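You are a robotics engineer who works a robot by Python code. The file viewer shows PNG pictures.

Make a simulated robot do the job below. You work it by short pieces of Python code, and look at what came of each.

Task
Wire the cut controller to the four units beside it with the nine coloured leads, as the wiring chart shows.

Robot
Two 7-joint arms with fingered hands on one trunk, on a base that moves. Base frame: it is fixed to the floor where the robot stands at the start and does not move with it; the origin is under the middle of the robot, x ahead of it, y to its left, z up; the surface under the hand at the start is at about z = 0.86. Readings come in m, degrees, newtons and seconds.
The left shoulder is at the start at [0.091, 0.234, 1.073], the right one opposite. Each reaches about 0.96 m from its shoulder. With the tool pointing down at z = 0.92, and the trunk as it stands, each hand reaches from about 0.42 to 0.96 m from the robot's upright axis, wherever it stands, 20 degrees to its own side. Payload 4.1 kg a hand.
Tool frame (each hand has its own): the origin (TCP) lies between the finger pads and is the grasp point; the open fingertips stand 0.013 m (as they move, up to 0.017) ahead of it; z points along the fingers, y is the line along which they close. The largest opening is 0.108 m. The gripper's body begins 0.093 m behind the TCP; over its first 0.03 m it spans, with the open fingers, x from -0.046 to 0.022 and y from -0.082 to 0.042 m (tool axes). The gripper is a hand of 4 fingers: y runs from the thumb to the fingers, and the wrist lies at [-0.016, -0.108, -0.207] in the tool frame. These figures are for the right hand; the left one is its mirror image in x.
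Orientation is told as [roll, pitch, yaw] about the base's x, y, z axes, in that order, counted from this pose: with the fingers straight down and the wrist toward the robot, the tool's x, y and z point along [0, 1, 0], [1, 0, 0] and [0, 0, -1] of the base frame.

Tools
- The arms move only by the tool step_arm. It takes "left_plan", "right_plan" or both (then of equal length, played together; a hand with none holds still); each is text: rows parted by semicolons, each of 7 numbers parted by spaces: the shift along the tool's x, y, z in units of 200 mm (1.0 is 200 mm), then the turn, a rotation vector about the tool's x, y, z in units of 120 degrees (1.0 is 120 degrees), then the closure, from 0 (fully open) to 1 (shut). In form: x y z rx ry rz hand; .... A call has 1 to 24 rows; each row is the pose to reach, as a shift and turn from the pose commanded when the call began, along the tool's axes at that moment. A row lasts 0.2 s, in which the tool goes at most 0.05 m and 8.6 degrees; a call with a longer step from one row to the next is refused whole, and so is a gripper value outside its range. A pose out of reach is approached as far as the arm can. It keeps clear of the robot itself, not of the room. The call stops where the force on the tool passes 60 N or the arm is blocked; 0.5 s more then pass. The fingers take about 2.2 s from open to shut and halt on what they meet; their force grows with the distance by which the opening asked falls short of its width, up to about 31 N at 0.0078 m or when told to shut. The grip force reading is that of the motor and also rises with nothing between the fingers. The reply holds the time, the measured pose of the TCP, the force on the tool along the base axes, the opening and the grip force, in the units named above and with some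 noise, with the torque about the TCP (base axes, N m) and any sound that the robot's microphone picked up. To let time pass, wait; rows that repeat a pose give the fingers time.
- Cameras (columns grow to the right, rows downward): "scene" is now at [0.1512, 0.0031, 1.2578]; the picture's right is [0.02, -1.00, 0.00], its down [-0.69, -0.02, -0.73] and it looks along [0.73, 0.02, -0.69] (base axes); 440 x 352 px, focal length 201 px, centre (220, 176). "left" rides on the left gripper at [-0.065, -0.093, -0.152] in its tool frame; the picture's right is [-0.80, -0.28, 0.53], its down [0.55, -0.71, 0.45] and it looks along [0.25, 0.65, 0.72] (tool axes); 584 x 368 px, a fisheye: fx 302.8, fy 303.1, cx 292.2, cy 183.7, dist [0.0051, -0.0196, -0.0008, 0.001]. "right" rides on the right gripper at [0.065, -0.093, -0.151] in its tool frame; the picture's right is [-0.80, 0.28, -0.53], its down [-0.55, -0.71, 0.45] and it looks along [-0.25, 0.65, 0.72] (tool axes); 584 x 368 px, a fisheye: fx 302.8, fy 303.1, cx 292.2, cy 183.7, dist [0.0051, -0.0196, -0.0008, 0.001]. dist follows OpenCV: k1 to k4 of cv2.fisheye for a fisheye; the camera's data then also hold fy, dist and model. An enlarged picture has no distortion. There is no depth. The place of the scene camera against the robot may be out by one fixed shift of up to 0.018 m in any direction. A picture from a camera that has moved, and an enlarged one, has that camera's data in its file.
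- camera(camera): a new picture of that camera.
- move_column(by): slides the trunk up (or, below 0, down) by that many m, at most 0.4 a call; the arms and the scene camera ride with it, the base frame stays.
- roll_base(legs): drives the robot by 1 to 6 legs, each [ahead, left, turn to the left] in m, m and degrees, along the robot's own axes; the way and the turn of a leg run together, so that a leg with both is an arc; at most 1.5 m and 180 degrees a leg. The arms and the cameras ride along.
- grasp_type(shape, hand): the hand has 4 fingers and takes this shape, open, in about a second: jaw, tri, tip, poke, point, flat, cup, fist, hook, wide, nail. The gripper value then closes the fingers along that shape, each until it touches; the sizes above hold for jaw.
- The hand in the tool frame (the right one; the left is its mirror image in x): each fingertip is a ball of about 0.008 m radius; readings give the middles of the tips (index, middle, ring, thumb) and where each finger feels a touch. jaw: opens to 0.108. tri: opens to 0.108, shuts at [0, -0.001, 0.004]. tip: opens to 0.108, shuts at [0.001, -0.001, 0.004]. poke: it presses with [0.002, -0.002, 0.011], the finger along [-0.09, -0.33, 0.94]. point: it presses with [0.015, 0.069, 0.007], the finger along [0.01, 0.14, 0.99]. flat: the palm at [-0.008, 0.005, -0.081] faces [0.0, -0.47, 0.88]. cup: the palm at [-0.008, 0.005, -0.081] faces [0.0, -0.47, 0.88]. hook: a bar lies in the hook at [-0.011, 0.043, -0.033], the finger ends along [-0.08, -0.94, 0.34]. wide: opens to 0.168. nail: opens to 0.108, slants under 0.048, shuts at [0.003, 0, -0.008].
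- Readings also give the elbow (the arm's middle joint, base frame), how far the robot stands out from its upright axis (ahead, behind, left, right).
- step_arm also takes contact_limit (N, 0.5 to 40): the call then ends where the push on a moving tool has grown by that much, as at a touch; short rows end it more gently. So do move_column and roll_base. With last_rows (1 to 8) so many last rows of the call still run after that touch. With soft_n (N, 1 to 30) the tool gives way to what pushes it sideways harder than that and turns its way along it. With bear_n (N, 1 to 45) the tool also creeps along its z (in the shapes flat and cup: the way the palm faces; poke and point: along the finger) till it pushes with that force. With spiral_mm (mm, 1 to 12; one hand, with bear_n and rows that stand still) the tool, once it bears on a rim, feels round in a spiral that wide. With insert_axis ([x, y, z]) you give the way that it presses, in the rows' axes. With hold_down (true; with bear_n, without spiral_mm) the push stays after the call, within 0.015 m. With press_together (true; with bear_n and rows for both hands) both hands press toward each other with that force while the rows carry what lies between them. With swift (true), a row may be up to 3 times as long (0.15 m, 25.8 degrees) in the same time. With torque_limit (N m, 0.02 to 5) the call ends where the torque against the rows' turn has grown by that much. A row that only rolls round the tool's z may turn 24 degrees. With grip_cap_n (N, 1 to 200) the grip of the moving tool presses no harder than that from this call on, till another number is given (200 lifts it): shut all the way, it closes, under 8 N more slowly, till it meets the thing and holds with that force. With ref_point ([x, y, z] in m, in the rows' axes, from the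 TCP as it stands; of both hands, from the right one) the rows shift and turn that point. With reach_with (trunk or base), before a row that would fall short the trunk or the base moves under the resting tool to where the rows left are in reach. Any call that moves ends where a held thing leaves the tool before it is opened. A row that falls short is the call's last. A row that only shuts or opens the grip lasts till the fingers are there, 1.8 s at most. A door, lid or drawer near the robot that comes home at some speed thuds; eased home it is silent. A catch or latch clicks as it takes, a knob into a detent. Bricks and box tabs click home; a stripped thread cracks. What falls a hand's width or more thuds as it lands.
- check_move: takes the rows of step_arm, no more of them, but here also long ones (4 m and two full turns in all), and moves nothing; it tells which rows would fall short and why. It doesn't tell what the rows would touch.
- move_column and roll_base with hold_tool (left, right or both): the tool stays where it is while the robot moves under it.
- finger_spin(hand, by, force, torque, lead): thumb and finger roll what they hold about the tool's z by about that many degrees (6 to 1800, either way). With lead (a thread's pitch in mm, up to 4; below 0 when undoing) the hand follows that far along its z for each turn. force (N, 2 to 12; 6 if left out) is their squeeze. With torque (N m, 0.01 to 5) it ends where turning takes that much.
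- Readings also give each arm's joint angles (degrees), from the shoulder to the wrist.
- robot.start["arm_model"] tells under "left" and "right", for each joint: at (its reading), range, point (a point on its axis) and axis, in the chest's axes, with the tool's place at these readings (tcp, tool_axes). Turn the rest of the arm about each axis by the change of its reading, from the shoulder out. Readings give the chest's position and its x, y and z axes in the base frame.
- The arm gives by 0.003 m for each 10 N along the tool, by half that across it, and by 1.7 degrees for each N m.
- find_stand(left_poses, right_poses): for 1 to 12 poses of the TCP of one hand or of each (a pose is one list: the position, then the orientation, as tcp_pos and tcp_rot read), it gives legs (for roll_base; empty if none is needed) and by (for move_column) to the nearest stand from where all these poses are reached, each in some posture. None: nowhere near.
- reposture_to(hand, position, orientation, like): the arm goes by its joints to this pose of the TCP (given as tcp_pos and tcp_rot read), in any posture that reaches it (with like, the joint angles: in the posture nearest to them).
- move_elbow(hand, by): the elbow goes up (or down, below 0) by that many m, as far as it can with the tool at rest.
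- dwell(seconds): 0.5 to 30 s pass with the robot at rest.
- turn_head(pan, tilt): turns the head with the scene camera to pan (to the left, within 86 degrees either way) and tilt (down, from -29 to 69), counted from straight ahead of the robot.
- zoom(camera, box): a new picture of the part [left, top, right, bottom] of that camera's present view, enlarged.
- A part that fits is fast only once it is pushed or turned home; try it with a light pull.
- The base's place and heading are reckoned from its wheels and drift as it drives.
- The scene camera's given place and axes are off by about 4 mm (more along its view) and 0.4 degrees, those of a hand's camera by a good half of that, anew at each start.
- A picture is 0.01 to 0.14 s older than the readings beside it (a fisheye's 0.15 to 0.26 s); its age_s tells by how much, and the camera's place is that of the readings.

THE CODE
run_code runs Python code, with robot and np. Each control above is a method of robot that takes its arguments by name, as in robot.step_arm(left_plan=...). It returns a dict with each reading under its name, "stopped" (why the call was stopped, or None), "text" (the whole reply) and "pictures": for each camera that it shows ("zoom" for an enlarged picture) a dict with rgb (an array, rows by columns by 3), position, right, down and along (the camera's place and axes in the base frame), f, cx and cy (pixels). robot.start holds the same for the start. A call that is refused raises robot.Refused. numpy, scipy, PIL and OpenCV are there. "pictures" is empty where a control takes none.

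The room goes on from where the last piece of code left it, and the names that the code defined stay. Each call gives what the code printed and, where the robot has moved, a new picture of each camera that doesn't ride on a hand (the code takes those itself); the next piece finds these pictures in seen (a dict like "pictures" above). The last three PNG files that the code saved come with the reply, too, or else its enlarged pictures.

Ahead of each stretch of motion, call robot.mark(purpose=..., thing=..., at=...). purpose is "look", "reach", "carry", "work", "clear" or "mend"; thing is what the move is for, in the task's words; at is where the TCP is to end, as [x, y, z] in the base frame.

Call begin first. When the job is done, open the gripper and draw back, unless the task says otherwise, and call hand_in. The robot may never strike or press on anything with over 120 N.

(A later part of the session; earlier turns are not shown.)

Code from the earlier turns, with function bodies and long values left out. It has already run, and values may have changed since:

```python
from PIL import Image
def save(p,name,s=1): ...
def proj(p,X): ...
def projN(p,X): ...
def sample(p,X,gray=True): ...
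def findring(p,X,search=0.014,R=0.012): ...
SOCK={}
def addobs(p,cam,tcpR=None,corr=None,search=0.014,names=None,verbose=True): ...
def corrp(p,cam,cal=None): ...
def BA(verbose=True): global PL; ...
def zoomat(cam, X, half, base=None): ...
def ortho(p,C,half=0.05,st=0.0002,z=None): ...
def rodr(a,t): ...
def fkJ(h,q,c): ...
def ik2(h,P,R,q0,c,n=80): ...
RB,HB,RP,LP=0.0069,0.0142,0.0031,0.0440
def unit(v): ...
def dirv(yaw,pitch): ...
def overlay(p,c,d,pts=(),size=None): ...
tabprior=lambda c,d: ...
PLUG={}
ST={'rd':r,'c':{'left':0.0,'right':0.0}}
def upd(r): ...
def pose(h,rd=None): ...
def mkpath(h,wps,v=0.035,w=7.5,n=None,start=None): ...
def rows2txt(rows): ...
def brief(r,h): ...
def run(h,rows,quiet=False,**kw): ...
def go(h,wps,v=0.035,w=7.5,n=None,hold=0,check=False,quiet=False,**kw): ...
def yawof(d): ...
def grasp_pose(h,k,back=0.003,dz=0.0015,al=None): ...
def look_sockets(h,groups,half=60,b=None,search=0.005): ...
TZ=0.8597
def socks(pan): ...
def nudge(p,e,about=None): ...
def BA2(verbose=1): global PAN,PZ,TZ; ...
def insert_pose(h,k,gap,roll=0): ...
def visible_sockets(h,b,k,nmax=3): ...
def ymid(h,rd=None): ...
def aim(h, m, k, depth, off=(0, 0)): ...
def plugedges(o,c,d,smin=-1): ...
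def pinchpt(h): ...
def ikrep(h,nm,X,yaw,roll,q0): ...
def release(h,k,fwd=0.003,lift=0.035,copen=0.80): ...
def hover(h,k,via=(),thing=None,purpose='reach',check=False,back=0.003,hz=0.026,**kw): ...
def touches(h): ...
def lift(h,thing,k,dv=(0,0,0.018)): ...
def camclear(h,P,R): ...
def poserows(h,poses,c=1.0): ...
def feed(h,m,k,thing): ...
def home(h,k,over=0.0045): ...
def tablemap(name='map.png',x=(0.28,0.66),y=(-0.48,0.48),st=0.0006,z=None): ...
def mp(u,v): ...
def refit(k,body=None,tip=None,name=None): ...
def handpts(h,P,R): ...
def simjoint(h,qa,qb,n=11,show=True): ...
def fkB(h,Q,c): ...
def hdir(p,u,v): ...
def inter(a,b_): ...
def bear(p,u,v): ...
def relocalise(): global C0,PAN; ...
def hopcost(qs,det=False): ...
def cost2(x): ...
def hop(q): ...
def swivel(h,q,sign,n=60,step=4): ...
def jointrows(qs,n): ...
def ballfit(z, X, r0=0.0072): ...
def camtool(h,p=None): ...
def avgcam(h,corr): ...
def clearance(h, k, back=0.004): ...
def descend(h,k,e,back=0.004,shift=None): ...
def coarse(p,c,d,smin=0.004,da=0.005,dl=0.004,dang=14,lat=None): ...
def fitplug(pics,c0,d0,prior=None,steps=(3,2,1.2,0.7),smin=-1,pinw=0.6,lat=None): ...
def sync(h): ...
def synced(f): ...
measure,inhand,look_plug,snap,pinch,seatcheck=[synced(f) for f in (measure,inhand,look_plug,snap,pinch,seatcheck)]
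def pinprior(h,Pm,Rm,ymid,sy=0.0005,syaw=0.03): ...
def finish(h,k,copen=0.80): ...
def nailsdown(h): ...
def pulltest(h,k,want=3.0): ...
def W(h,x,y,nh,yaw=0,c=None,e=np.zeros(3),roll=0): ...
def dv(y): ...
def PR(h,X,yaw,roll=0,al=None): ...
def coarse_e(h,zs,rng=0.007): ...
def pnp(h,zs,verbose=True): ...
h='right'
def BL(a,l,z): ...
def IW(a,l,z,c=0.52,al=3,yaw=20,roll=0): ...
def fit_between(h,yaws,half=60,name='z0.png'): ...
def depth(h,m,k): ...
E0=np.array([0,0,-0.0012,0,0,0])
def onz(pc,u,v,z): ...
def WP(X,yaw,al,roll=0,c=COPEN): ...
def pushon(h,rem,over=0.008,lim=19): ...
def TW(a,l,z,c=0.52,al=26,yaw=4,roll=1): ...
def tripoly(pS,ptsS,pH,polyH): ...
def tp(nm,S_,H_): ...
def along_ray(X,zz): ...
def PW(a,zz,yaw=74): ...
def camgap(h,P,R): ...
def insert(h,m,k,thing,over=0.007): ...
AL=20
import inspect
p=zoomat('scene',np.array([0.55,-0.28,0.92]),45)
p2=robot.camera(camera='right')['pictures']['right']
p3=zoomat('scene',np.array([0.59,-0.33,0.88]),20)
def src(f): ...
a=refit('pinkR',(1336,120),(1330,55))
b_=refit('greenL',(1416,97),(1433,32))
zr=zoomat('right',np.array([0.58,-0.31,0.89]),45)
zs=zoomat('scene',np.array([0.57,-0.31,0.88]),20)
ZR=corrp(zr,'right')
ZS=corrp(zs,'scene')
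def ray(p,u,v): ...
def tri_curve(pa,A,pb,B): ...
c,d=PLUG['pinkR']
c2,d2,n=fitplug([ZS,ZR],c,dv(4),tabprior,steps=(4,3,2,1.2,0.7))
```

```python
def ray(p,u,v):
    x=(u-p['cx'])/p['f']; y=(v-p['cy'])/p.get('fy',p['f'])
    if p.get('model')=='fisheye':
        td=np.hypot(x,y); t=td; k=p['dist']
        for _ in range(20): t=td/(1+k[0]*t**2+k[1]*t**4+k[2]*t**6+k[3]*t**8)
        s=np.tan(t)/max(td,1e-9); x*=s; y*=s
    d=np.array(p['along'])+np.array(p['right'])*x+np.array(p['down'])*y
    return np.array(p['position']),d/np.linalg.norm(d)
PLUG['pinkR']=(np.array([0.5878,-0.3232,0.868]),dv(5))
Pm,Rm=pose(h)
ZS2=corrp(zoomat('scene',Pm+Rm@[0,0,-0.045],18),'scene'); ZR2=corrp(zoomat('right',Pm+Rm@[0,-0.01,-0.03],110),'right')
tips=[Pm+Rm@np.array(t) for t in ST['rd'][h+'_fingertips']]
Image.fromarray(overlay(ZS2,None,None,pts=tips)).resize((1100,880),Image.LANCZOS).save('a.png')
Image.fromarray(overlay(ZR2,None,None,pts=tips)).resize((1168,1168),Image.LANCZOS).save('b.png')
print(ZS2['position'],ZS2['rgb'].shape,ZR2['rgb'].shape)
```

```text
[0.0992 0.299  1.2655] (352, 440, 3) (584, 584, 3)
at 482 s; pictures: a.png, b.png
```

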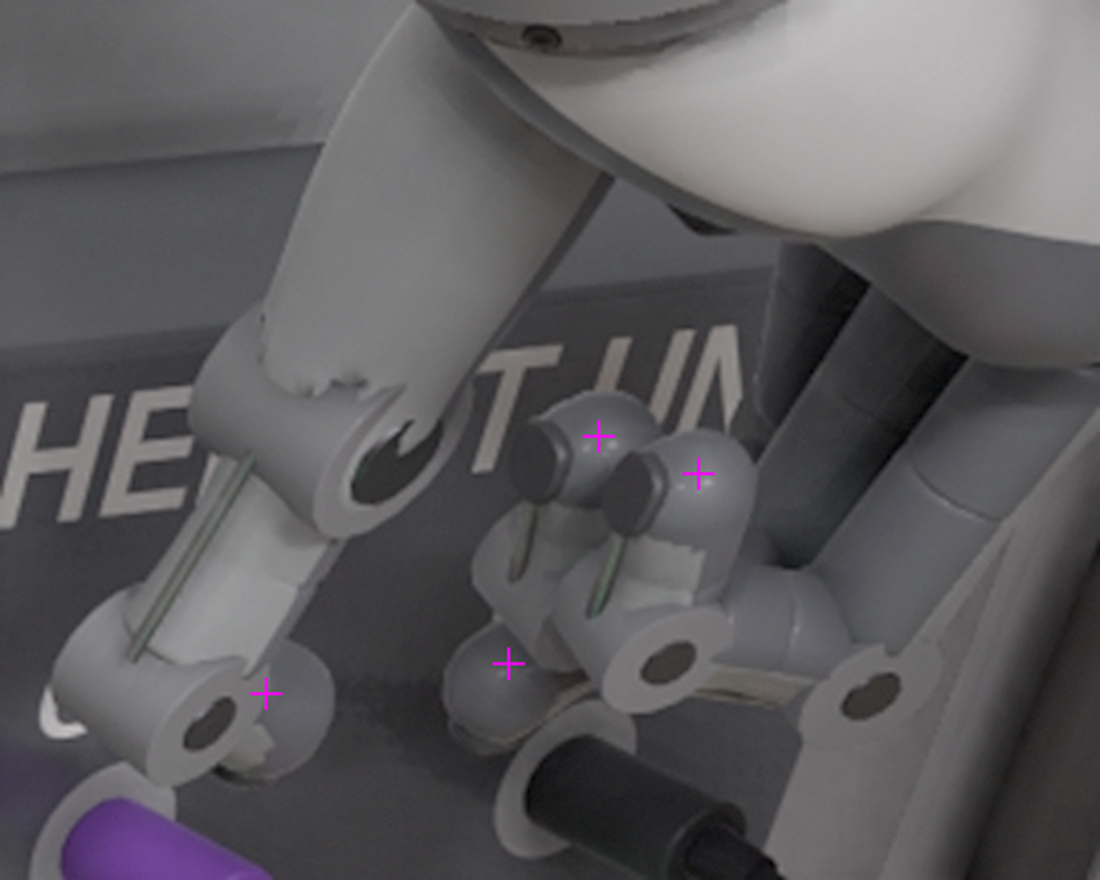

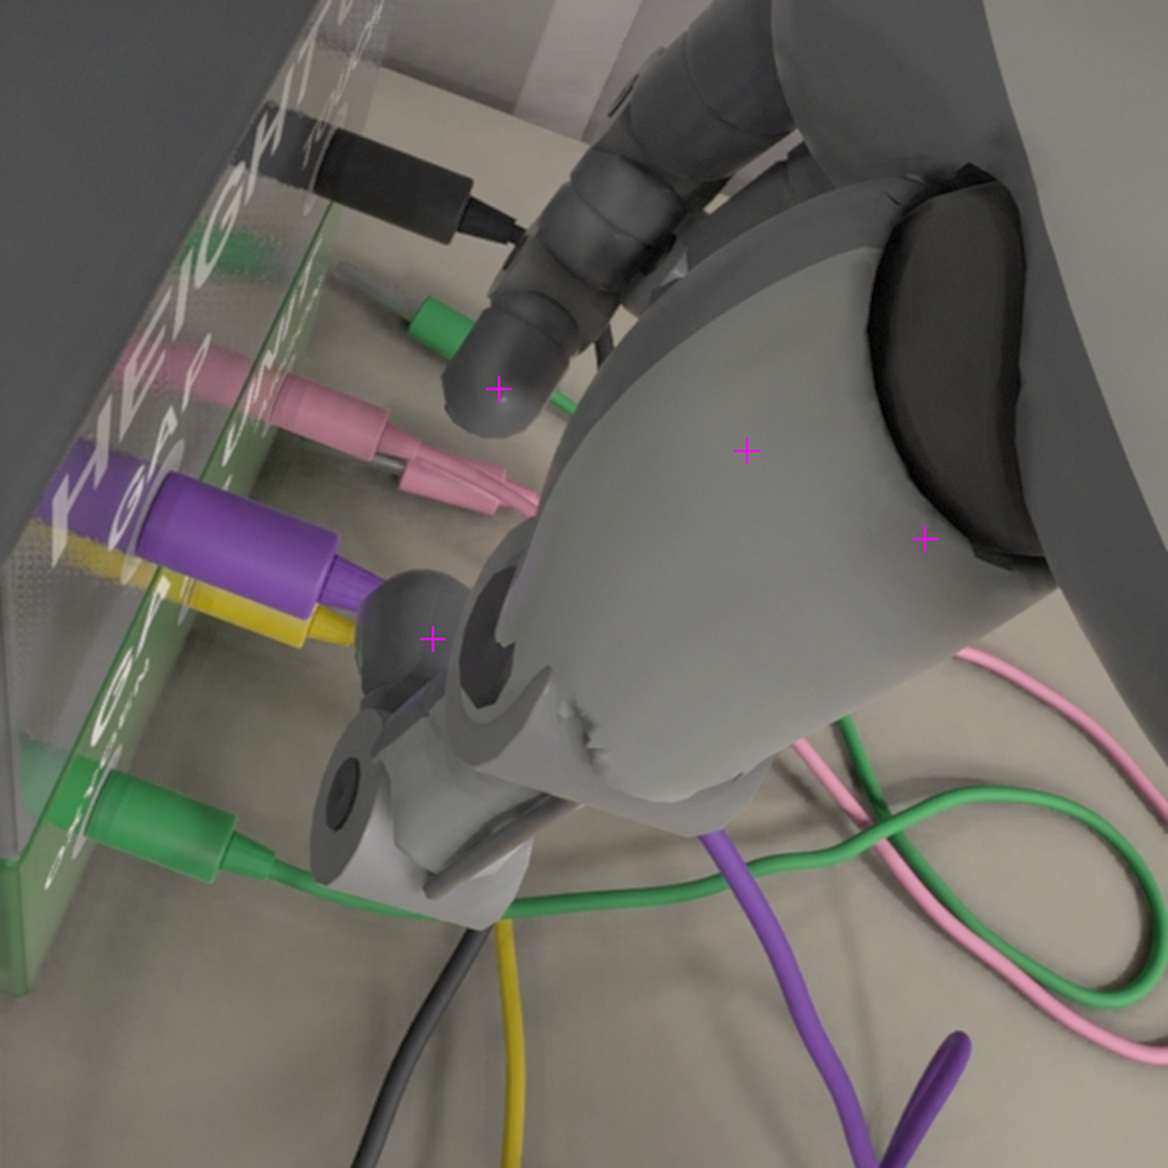

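```python
def toolray(p,u,v):
    o,d=ray(p,u,v); return Rm.T@(o-Pm),Rm.T@d
def hub(uvR,uvS):
    o1,d1=toolray(ZR2,uvR[0]/2,uvR[1]/2); o2,d2=toolray(ZS2,uvS[0]/2.5,uvS[1]/2.5)
    s=np.linalg.solve(np.c_[d1[1:],-d2[1:]],(o2-o1)[1:]); print(np.round((o1+s[0]*d1)*1000,1),np.round((o2+s[1]*d2)*1000,1))
hub((342,795),(210,725)); hub((485,640),(395,462))
for uv in ((515,252),(625,95)):
    o,d=toolray(ZR2,uv[0]/2,uv[1]/2)
    for x in (0.010,0.013,0.016): print(uv,np.round((o+d*(x-o[0])/d[0])*1000,1))
Pg,Rg=grasp_pose(h,'pinkR',back=0.0055); camclear(h,Pg,Rg); print(Pg+Rg@[0.065,-0.093,-0.1515], clearance(h,'pinkR',0.0055))
```

```text
[  9.9 -46.4 -20.8] [-16.9 -46.4 -20.8]
[ 18.8 -43.9 -59.2] [-18.  -43.9 -59.2]
(515, 252) [ 10.   35.6 -15.2]
(515, 252) [ 13.   28.5 -22.6]
(515, 252) [ 16.   21.4 -30. ]
(625, 95) [ 10.   55.3 -34.4]
(625, 95) [ 13.   47.1 -40.7]
(625, 95) [ 16.   39.  -47.1]
camera housing: gap to panel 38.7 mm, lowest z 1.015, optical centre gap 53.4
[ 0.5849 -0.2311  1.0261] 0.008113097181798777
at 482 s; pictures: none, as the robot has not moved
```

```python
Pg,Rg=grasp_pose(h,'pinkR',back=0.006,dz=0.002)
wps=[WP((0.567,-0.262,1.047),-1,20),WP((0.552,-0.345,1.032),1,20),WP((0.552,-0.368,0.975),3,20),WP((0.566,-0.358,0.925),4,20),WP((0.573,-0.350,0.902),4,20)]
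rows=go(h,wps,check=True)
robot.mark(purpose='reach',thing='pink plug',at=Pg.tolist())
r=go(h,wps,v=0.03,hold=2)
snap(h,'z0.png'); save(zoomat('scene',np.array([0.58,-0.31,0.93]),32),'z1.png',2)
```

```text
10 rows: every row is in reach
right fingertips at the last pose, as now bent (base frame): [[0.575, -0.37, 0.899], [0.547, -0.348, 0.937], [0.527, -0.345, 0.939], [0.569, -0.331, 0.9]]
right t 485.2 stop None pos [0.5741, -0.3503, 0.8916] rot [20.1, 0.2, -86.0] F [0.2, -0.6, -0.4] T [0.03, 0.01, -0.02] gap 0.0243 grip 0.1
   q [103.4, 91.9, -120.7, 78.3, -106.7, 56.5, -72.4] elbow [0.1682, -0.245, 1.2068]
   | left_mean force: [0.05, 0.06, 0.01]
   | right_mean force: [0.24, -0.07, -0.31]
   | right joints allow a turn about the tool's z of: [90.0, -50.0]
settled by [ 0.3 -0.5  0.8]
at 485 s; pictures: scene, z0.png, z1.png
```

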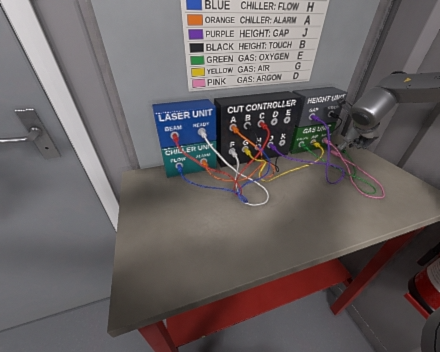

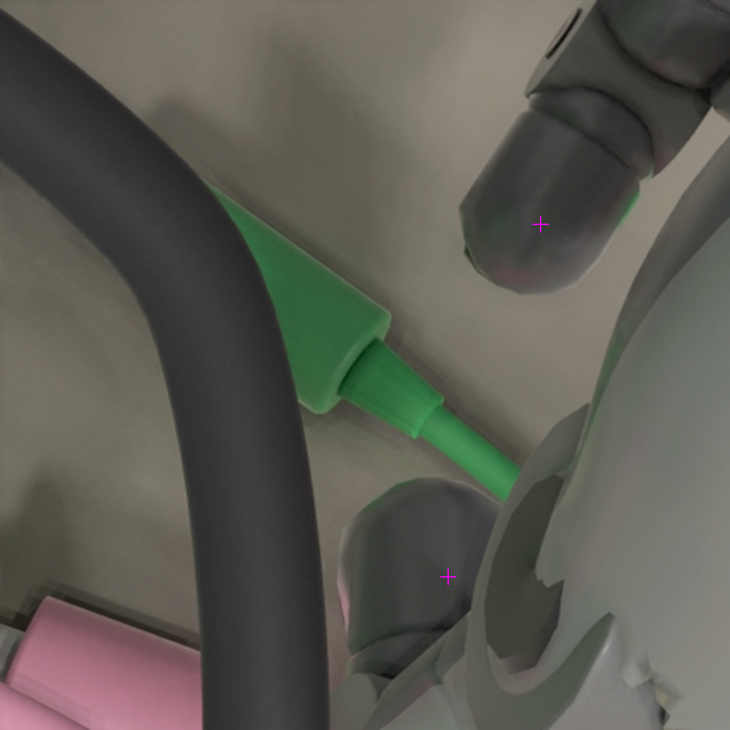

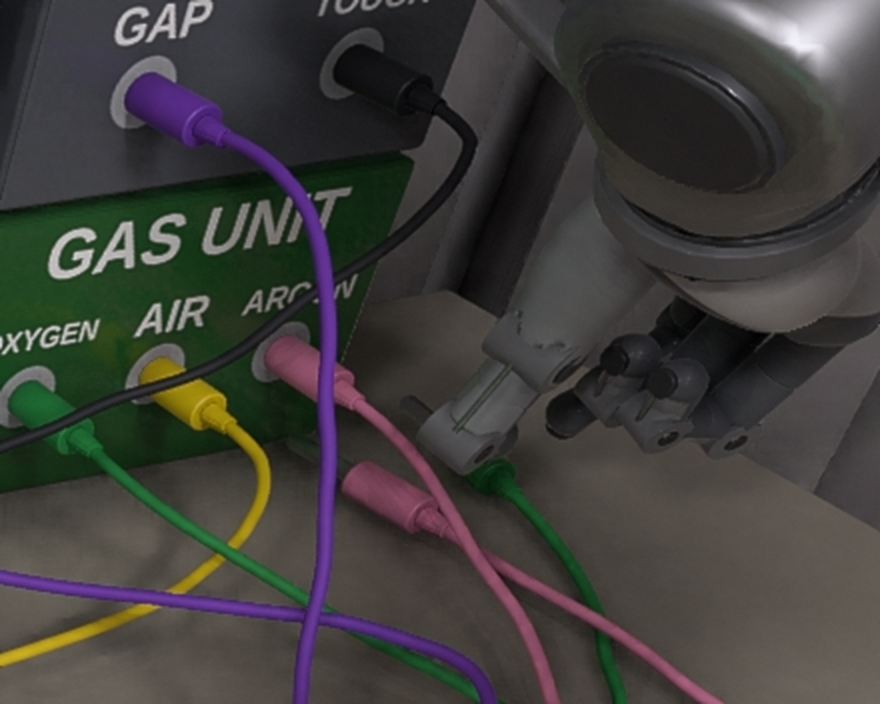

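```python
sync(h); Pm,Rm=pose(h)
b=robot.camera(camera=h)['pictures'][h]; save(b,'a.png',2)
c,d=PLUG['pinkR']
z=zoomat(h,c+0.008*d,60,b); zc=nudge(corrp(z,h),E0,Pm)
c2,d2,n=fitplug([zc],c,d,tabprior,steps=(3,2,1.2,0.7),smin=0.0,pinw=1); print(c2,yawof(d2),n)
Image.fromarray(overlay(zc,c2,d2)).resize((876,876)).save('b.png')
c,d=PLUG['greenL']
z=zoomat(h,c+0.008*d,60,b); zc=nudge(corrp(z,h),E0,Pm)
c3,d3,n=fitplug([zc],c,d,tabprior,steps=(3,2,1.2,0.7),smin=-0.014,pinw=1); print(c3,yawof(d3),n)
Image.fromarray(overlay(zc,c3,d3)).resize((876,876)).save('c.png')
```

```text
[ 0.5898 -0.3229  0.8681] -5.542942886696611 20
[ 0.6015 -0.367   0.8681] -9.688650879197361 17
at 485 s; pictures: a.png, b.png, c.png
```

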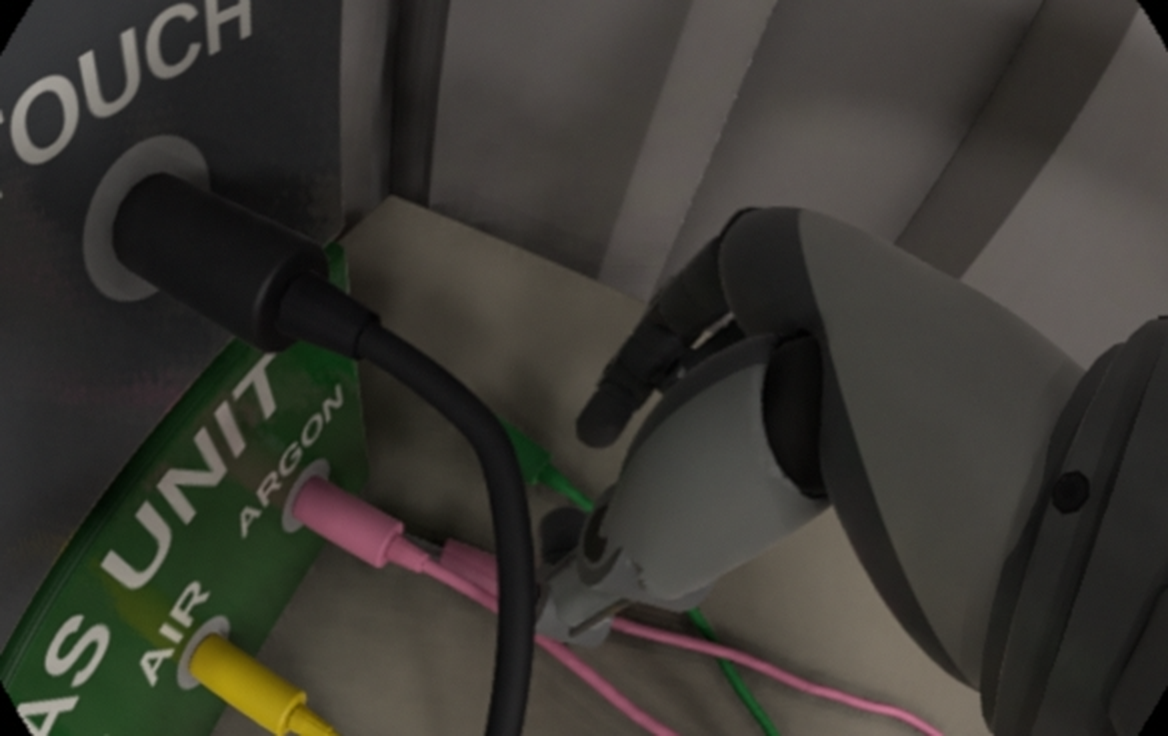

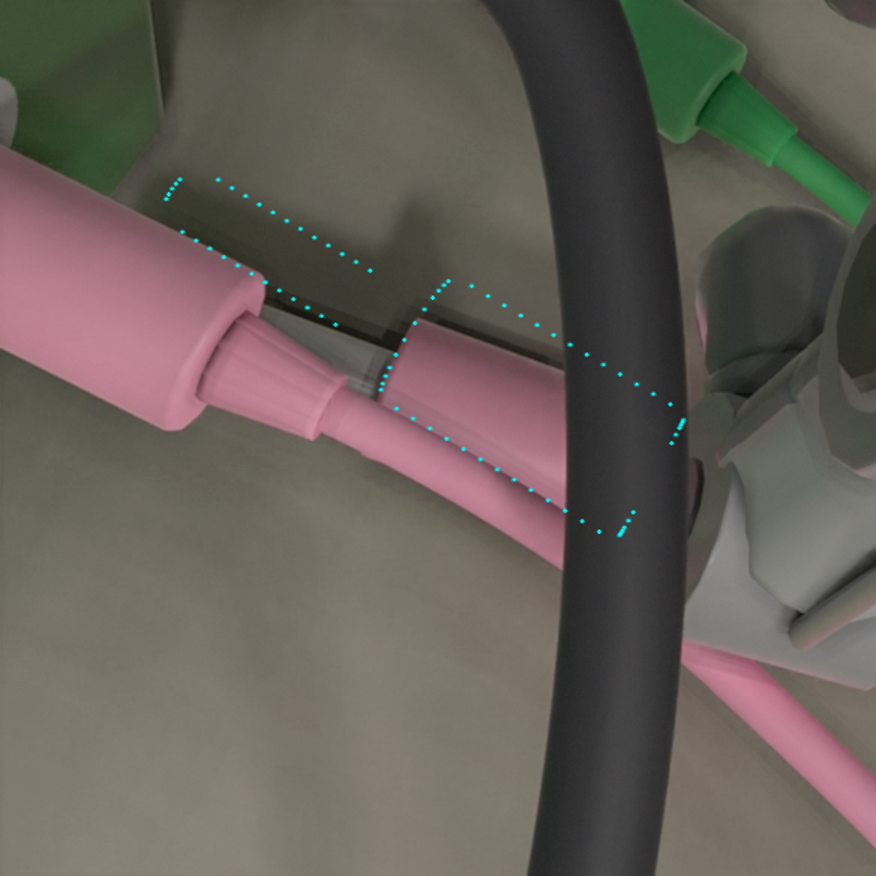

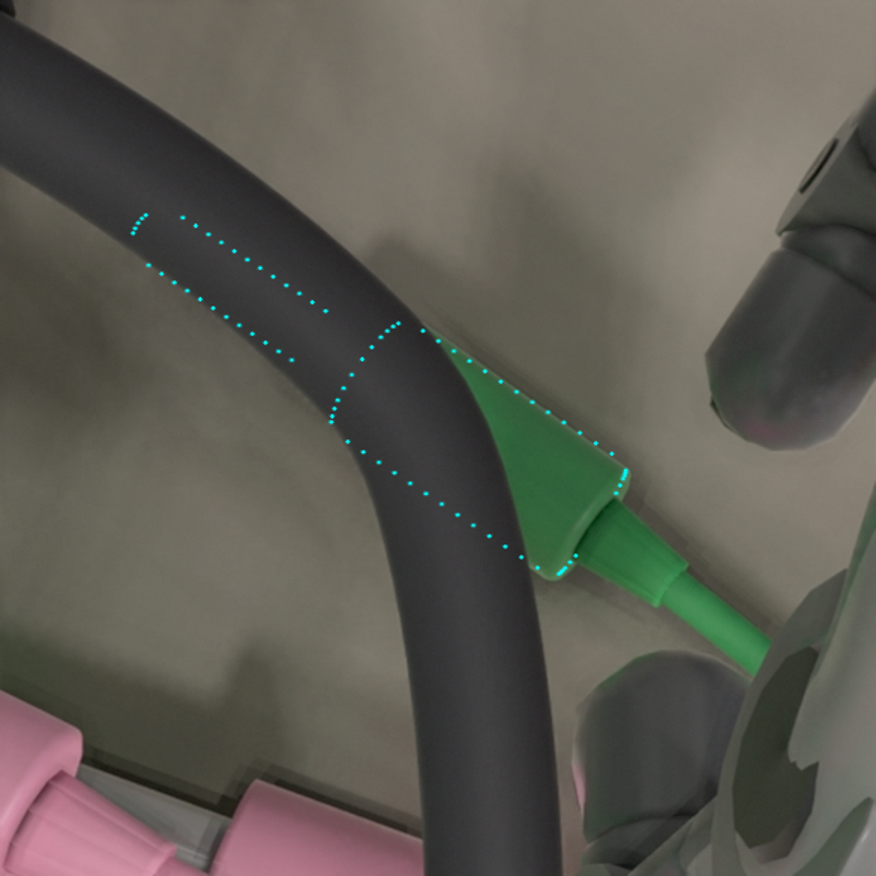

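```python
c,d=np.array([0.5898,-0.3205,0.868]),dv(5)
z=zoomat(h,c+0.008*d,60,b); zc=nudge(corrp(z,h),E0,Pm)
Image.fromarray(overlay(zc,c,d)).resize((730,730)).save('a.png')
PLUG['pinkR']=(c,d)
wps=[WP((0.575,-0.348,0.893),4,20),WP((0.577,-0.341,0.8875),4,20),WP((0.580,-0.331,0.884),4,20),WP((0.582,-0.322,0.879),4,20),WP((0.5832,-0.3165,0.8735),4,20)]
r=go(h,wps,v=0.006,hold=1,contact_limit=6)
snap(h,'z0.png'); save(zoomat('scene',np.array([0.58,-0.31,0.90]),24),'z1.png',2)
```

```text
right t 487.7 stop None pos [0.5844, -0.3178, 0.8642] rot [19.9, -0.2, -86.0] F [-0.7, -0.2, 0.8] T [0.0, -0.04, 0.03] gap 0.0225 grip 0.1
   q [101.4, 88.4, -120.5, 81.2, -109.7, 57.3, -64.8] elbow [0.1879, -0.2386, 1.1998]
   | right joints allow a turn about the tool's z of: [110.0, -50.0]
settled by [-1.4 -1.1  2. ]
at 488 s; pictures: scene, a.png, z0.png, z1.png
```

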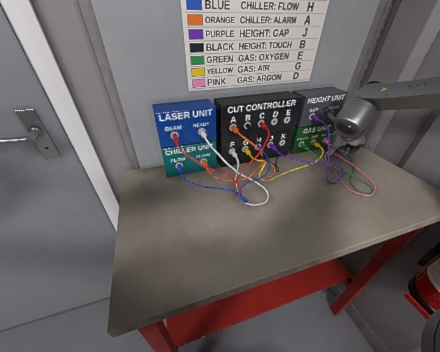

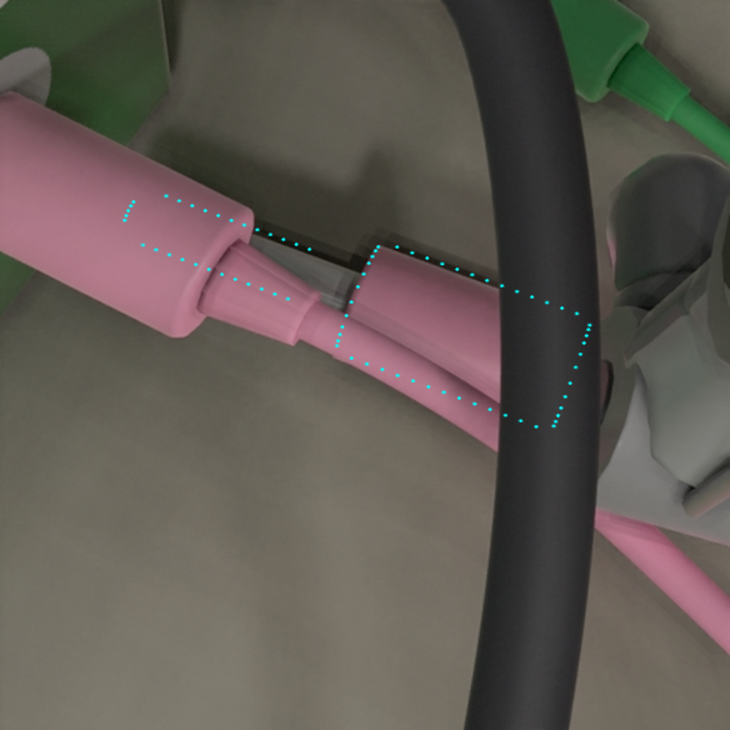

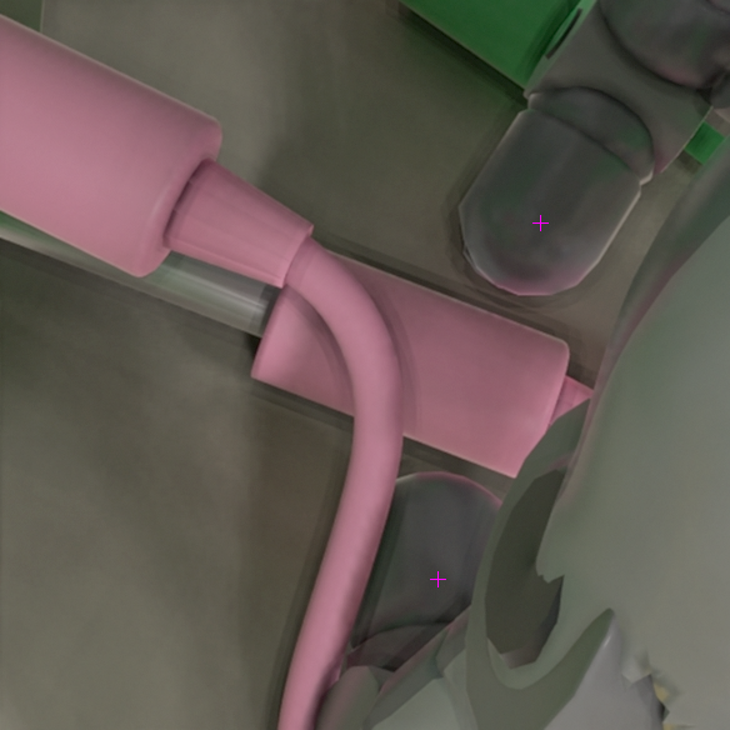

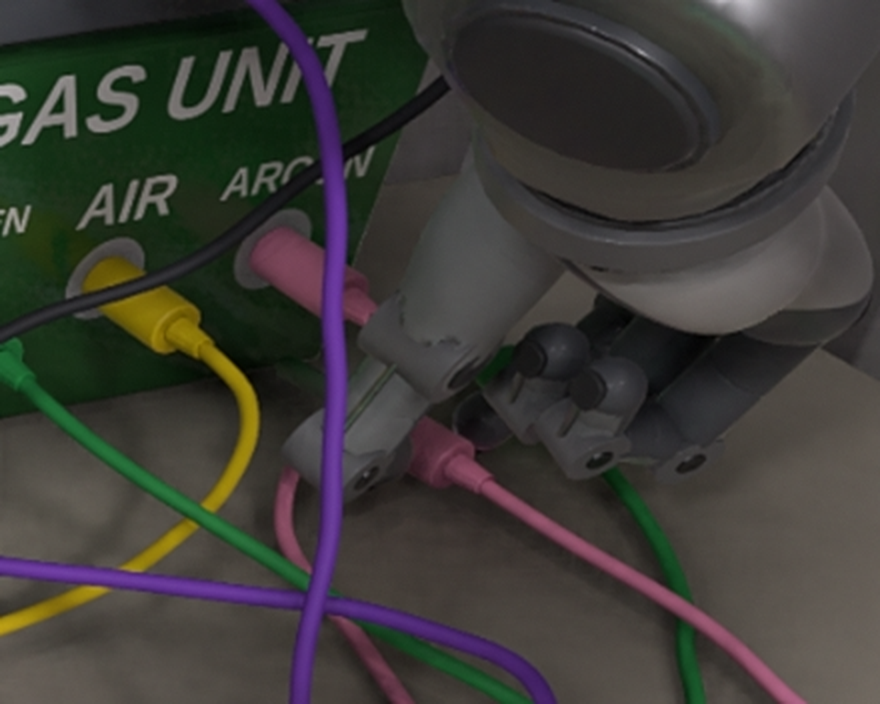

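```python
Pm,Rm=pose(h); cop=ST['c'][h]
r=run(h,np.array([np.r_[Rm.T@[0.0003,0.0025,0],0,0,0,cop]]*5),bear_n=3)
print(nailsdown(h)); c,d,n=fit_between(h,(3,7))
```

```text
right t 489.1 stop None pos [0.5845, -0.3151, 0.8632] rot [19.9, -0.2, -86.0] F [-1.3, -1.1, 1.2] T [0.08, 0.01, -0.01] gap 0.0244 grip 0.0
   q [101.1, 88.0, -120.4, 81.3, -109.9, 57.3, -64.2] elbow [0.1919, -0.2384, 1.2027]
   | left_mean force: [0.0, 0.02, 0.01]
   | right_mean force: [-0.48, -1.03, 0.85]
   | right joints allow a turn about the tool's z of: [110.0, -60.0]
False
settled by [ 0.8 -0.7 -0.3]
ahead 7.1 lateral 5.2 yaw 3.4 (hand 4.1) n 35
at 489 s; pictures: scene, z0.png
```

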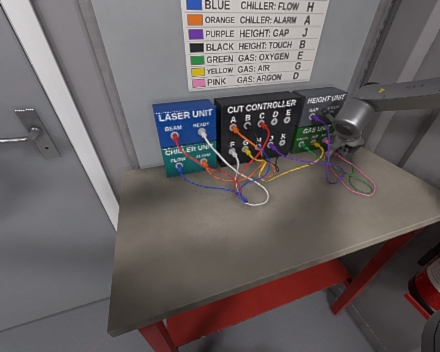

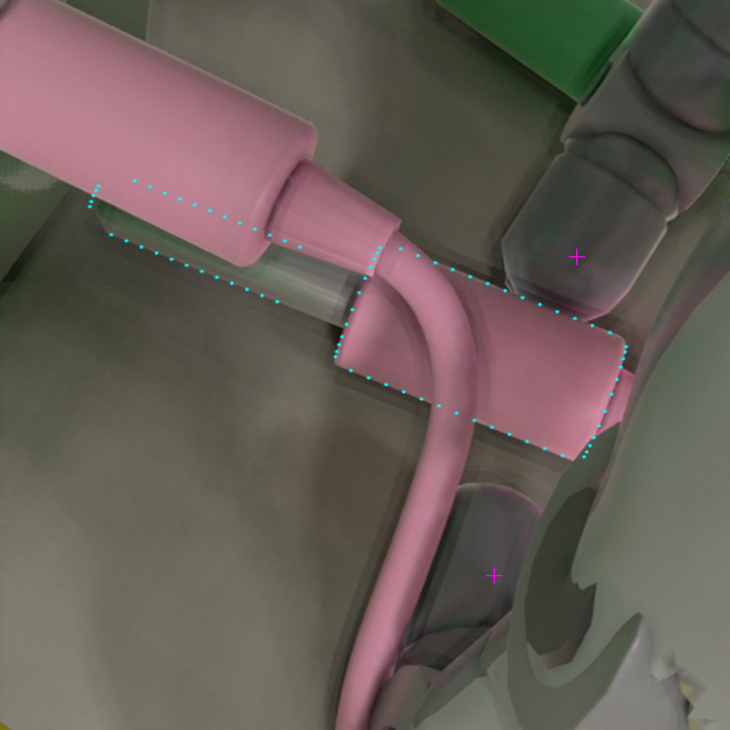

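```python
Pm,Rm=pose(h); print(Pm+Rm@pinchpt(h))
r=run(h,np.array([np.r_[Rm.T@[0.0008,0.0,-0.0015],0,0,0,cop]]*5),bear_n=3)
print(nailsdown(h)); c,d,n=fit_between(h,(3,7))
```

```text
[ 0.5839 -0.3148  0.8709]
right t 490.5 stop None pos [0.5851, -0.314, 0.8614] rot [19.9, -0.2, -85.9] F [-1.0, -0.5, 2.1] T [0.05, 0.01, 0.01] gap 0.0224 grip 0.1
   q [100.9, 87.8, -120.4, 81.2, -109.8, 57.2, -64.1] elbow [0.1921, -0.2401, 1.1978]
   | left_mean force: [0.08, -0.03, -0.06]
   | right_mean force: [-0.96, -0.47, 2.51]
   | right_touch: [-, -, -, [-0.0046, -0.0137, 0.0003]]
   | right joints allow a turn about the tool's z of: [110.0, -60.0]
True
settled by [ 2.2 -1.7  1.5]
ahead 6.9 lateral 5.7 yaw 2.5 (hand 4.1) n 33
at 491 s; pictures: scene, z0.png
```

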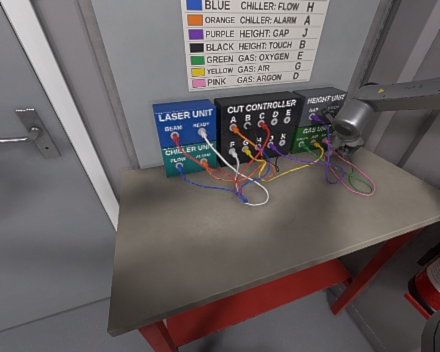

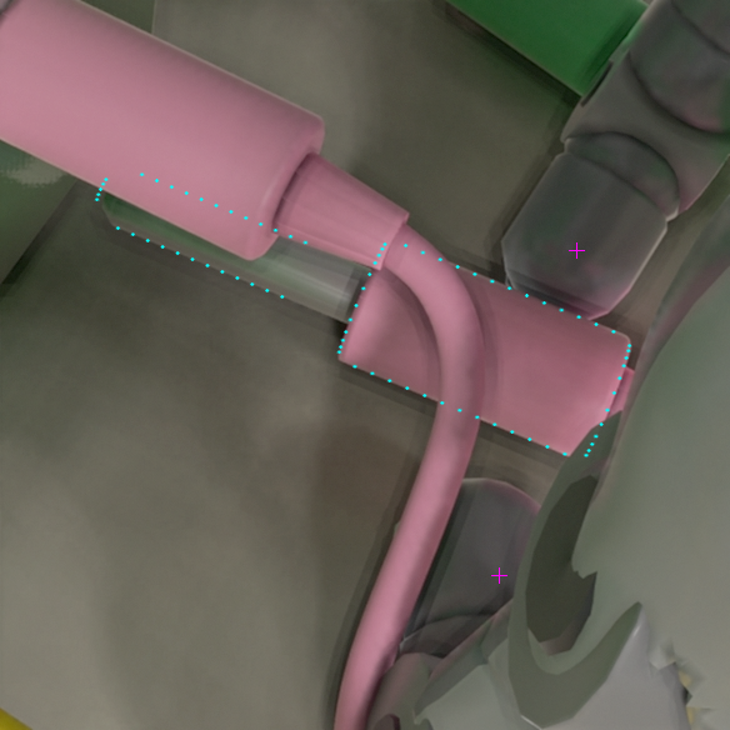

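```python
Pm,Rm=pose(h); sh=Rm.T@(0.002*dv(3))
r=run(h,np.array([np.r_[sh,0,0,0,cop]]+[np.r_[sh,0,0,0,1.0]]*4),bear_n=3,grip_cap_n=5)
snap(h,'z1.png')
```

```text
right t 492.1 stop None pos [0.5881, -0.3147, 0.8598] rot [19.9, -0.3, -85.9] F [-0.8, 0.1, 1.4] T [-0.04, 0.0, 0.01] gap 0.0116 grip 4.7
   q [100.6, 87.4, -120.3, 80.7, -109.8, 57.0, -64.1] elbow [0.1966, -0.2377, 1.1999]
   | left_mean force: [-0.11, -0.08, 0.07]
   | right_mean force: [-0.74, 0.36, 2.06]
   | right_touch: [[0.0025, 0.0062, -0.0069], -, -, [0.0004, -0.0067, -0.0064]]
   | right joints allow a turn about the tool's z of: [110.0, -60.0]
settled by [ 0.9 -0.1  1.6]
at 492 s; pictures: scene, z1.png
```

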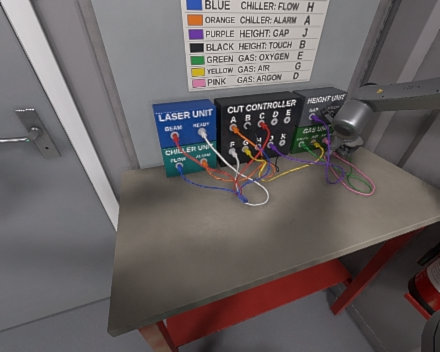

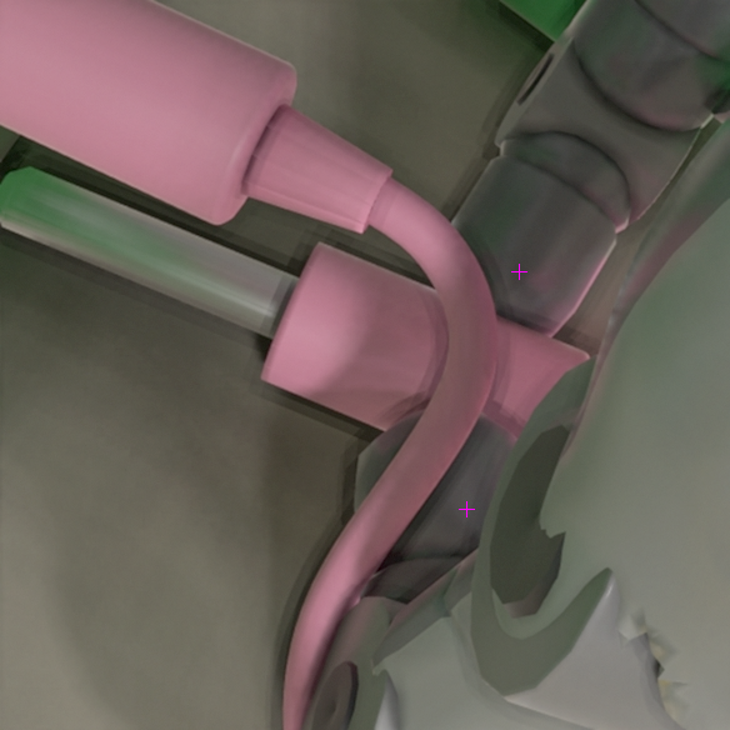

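```python
Pm,Rm=pose(h)
robot.mark(purpose='carry',thing='pink plug',at=(SOCK['D']-[0.05,0,0.006]).tolist())
r=go(h,[(Pm+[-0.003,-0.002,0.008],Rm,1.0),(Pm+[-0.012,-0.014,0.016],Rm,1.0),(Pm+[-0.022,-0.030,0.026],Rm,1.0)],v=0.008,hold=1,grip_cap_n=26)
inhand(h,'z0.png',first=True); PLUG.pop('pinkR')
save(zoomat('scene',np.array([0.56,-0.28,0.92]),40),'z1.png',2)
```

```text
right t 494.4 stop None pos [0.5663, -0.3448, 0.8854] rot [19.9, -0.3, -86.0] F [0.0, 0.0, 0.5] T [-0.02, -0.02, -0.02] gap 0.0084 grip 11.0
   q [102.5, 92.9, -119.4, 80.9, -109.0, 57.7, -70.5] elbow [0.1596, -0.2513, 1.2023]
   | right_touch: [[0.0022, 0.0073, -0.0066], -, -, [0.0008, -0.0083, -0.0086]]
   | right joints allow a turn about the tool's z of: [100.0, -50.0]
settled by [ 0.5 -1.2  0.6]
held: ahead of pinch 6.1, below 2.8 mm, alpha 20.8, yaw -0.1, n 37 tips [ 0.0027  0.0105 -0.0081] [ 0.0022 -0.0117 -0.0087]
at 494 s; pictures: scene, z0.png, z1.png
```

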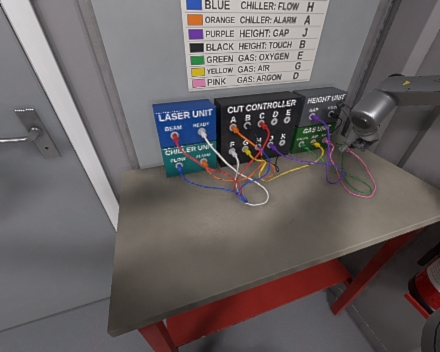

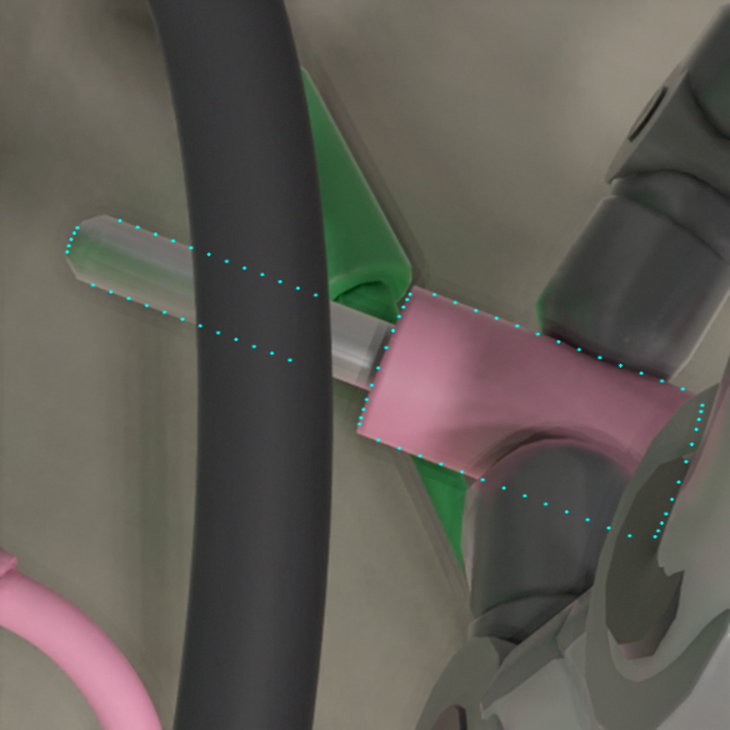

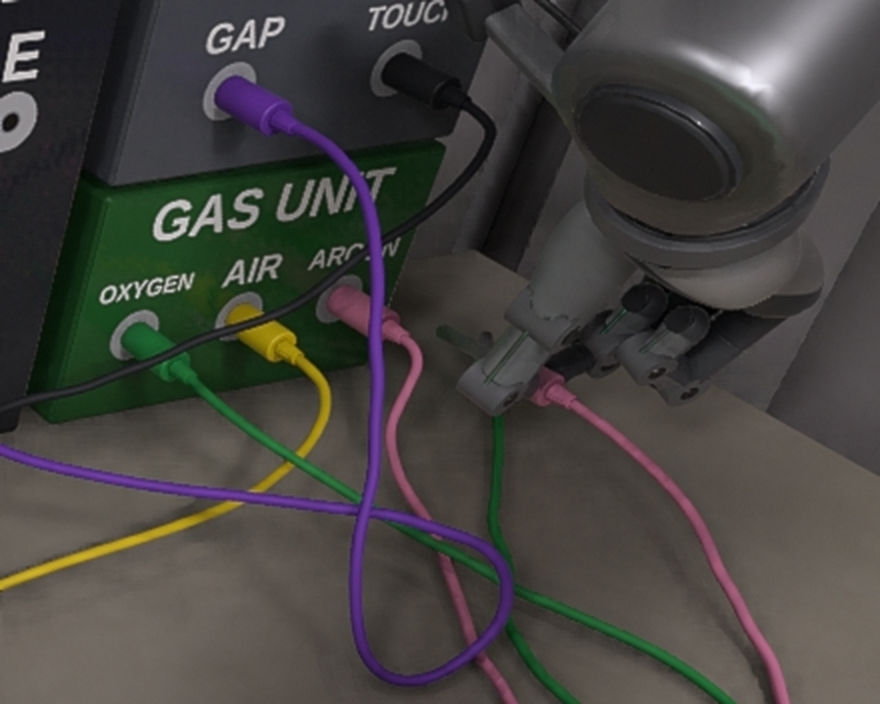

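```python
P,R=insert_pose(h,'D',0.009,roll=20); camclear(h,P,R); print(P+R@pinchpt(h))
wps=[PR(h,(0.545,-0.352,0.95),3),PR(h,(0.535,-0.335,1.015),2),PR(h,(0.533,-0.26,1.036),0,roll=4),PR(h,(0.54,-0.15,1.03),0,roll=13),(P+[-0.022,-0.008,0.008],R,1.0),(P+[-0.006,0,0.001],R,1.0),(P,R,1.0)]
rows=go(h,wps,v=0.025,check=True)
r=go(h,wps,v=0.025,hold=1)
m=measure(h,'D'); tablemap(x=(0.26,0.66))
```

```text
camera housing: gap to panel 37.1 mm, lowest z 1.180, optical centre gap 51.3
[ 0.5784 -0.0664  1.0082]
19 rows: every row is in reach
right fingertips at the last pose, as now bent (base frame): [[0.578, -0.076, 1.004], [0.547, -0.08, 1.053], [0.528, -0.079, 1.054], [0.577, -0.055, 1.012]]
right t 498.9 stop None pos [0.5769, -0.0634, 0.9993] rot [20.7, 20.0, -90.4] F [0.3, 0.8, 0.9] T [0.01, 0.0, 0.02] gap 0.0083 grip 11.8
   q [115.5, 82.7, -109.0, 95.2, -88.8, 79.8, -48.5] elbow [0.2109, -0.2065, 1.2523]
   | right_touch: [[0.0039, 0.0056, -0.0074], -, -, [0.0022, -0.0074, -0.0083]]
   | right joints allow a turn about the tool's z of: [250.0, -90.0]
settled by [ 2.4 -1.2  1. ]
coarse [-3.  1. -3.]
pnp [('D', 72), ('K', 72), ('E', 72), ('K', 59), ('D', 58), ('E', 40), ('K', 72)] [-3.57  1.48 -1.08  1.42 -0.94  3.27] res 0.4
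tool (array([ 0.0072, -0.0007, -0.0024]), array([ 0.9524, -0.0822,  0.2936])) n 41 | tip-socket mm [-12.7    4.32   1.66] yaw,pitch 3.12 5.0
at 499 s; pictures: scene, z0.png, map.png
```

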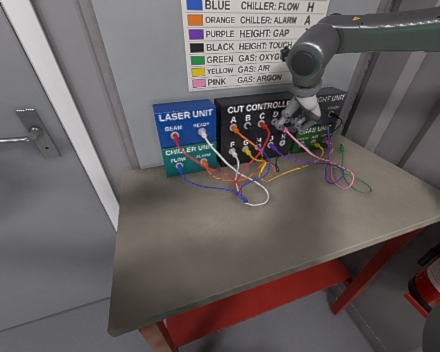

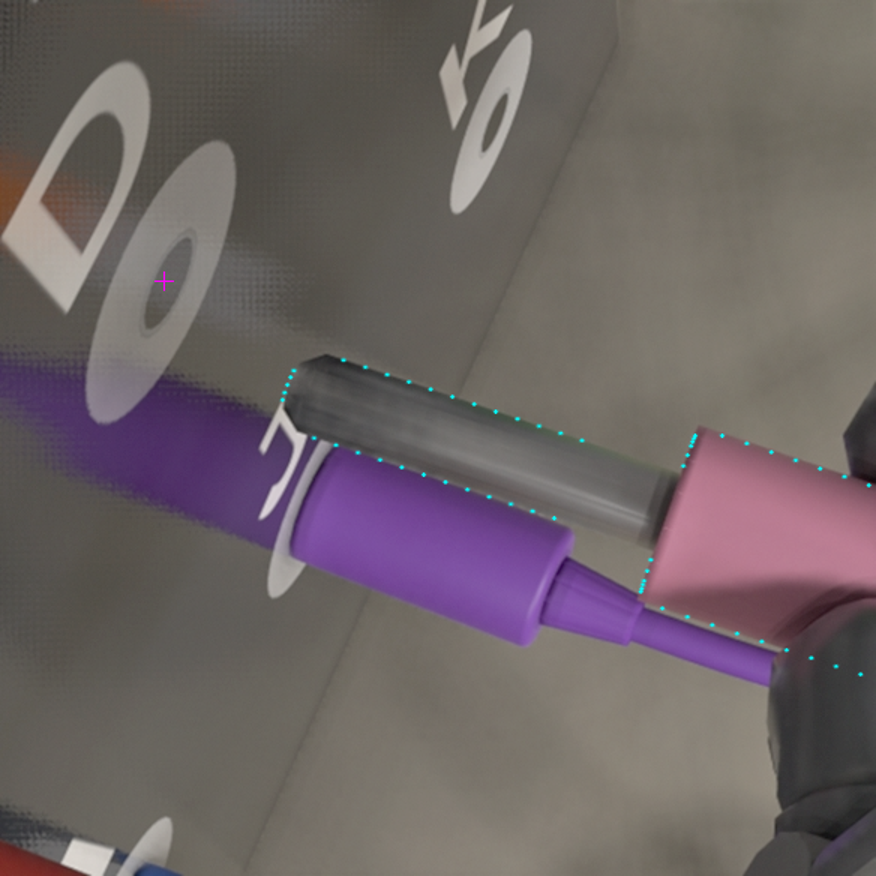

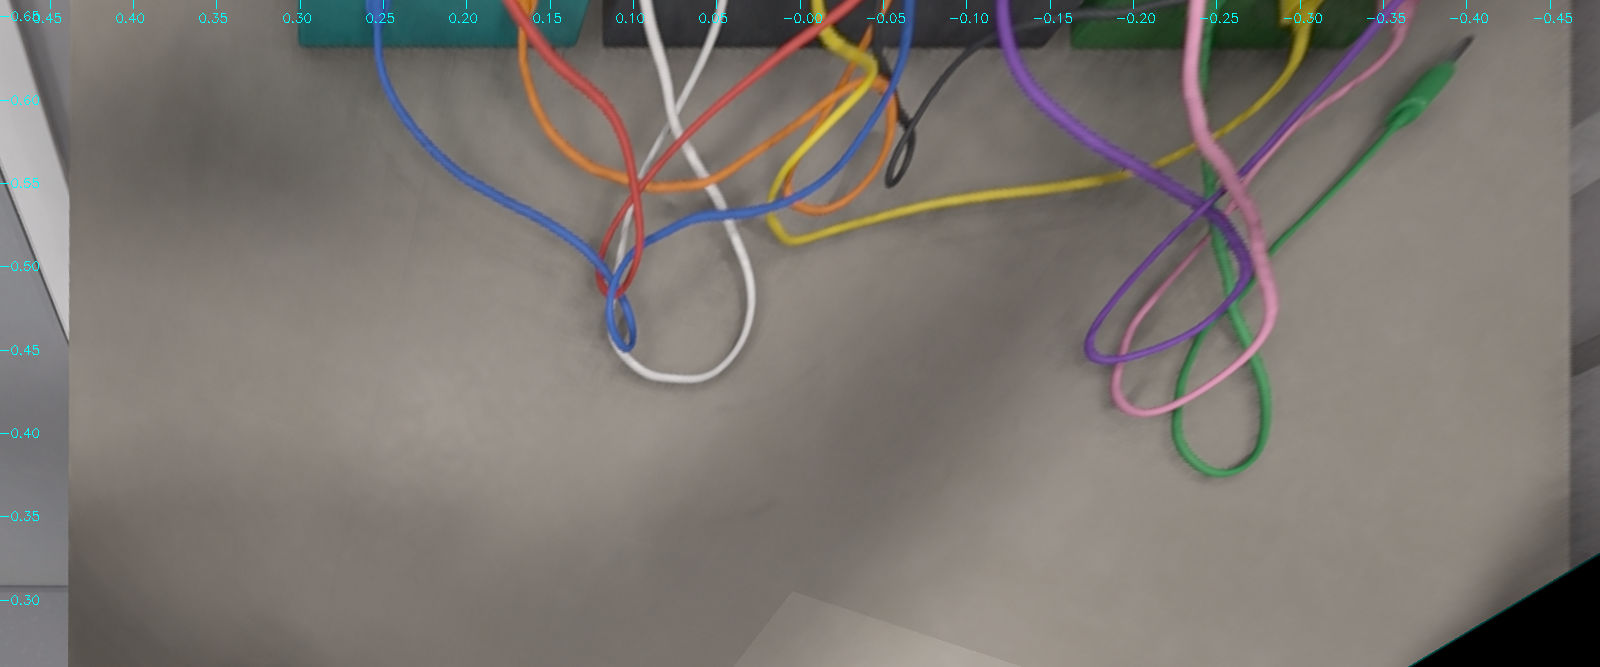

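```python
r=go(h,[aim(h,m,'D',-0.006)],v=0.005,w=3,hold=1)
m=measure(h,'D')
ZS=corrp(zoomat('scene',SOCK['D']-[0.02,0,0],16),'scene')
Image.fromarray(overlay(ZS,m['c'],m['d'],pts=[SOCK['D']])).resize((880,704),Image.LANCZOS).save('z1.png')
```

```text
right t 500.4 stop None pos [0.5841, -0.0658, 1.0017] rot [15.9, 19.4, -94.8] F [0.2, -0.4, 0.4] T [0.01, 0.01, -0.04] gap 0.0083 grip 12.0
   q [115.1, 79.3, -109.1, 89.5, -85.6, 84.3, -50.1] elbow [0.2294, -0.1912, 1.2594]
   | right_touch: [[0.0031, 0.0064, -0.0076], -, -, [0.0016, -0.0071, -0.0075]]
   | right joints allow a turn about the tool's z of: [250.0, -90.0]
settled by [ 1.5 -1.3  2.2]
coarse [-3.  2. -3.]
pnp [('D', 71), ('K', 69), ('E', 72), ('K', 66), ('D', 68), ('E', 44), ('K', 69)] [-3.24  1.9  -2.    2.27 -1.14  2.06] res 0.5
tool (array([ 0.0074, -0.0008, -0.0026]), array([ 0.9458, -0.0703,  0.3169])) n 49 | tip-socket mm [-5.5  -0.47 -0.47] yaw,pitch -0.03 -1.09
at 500 s; pictures: scene, z0.png, z1.png
```

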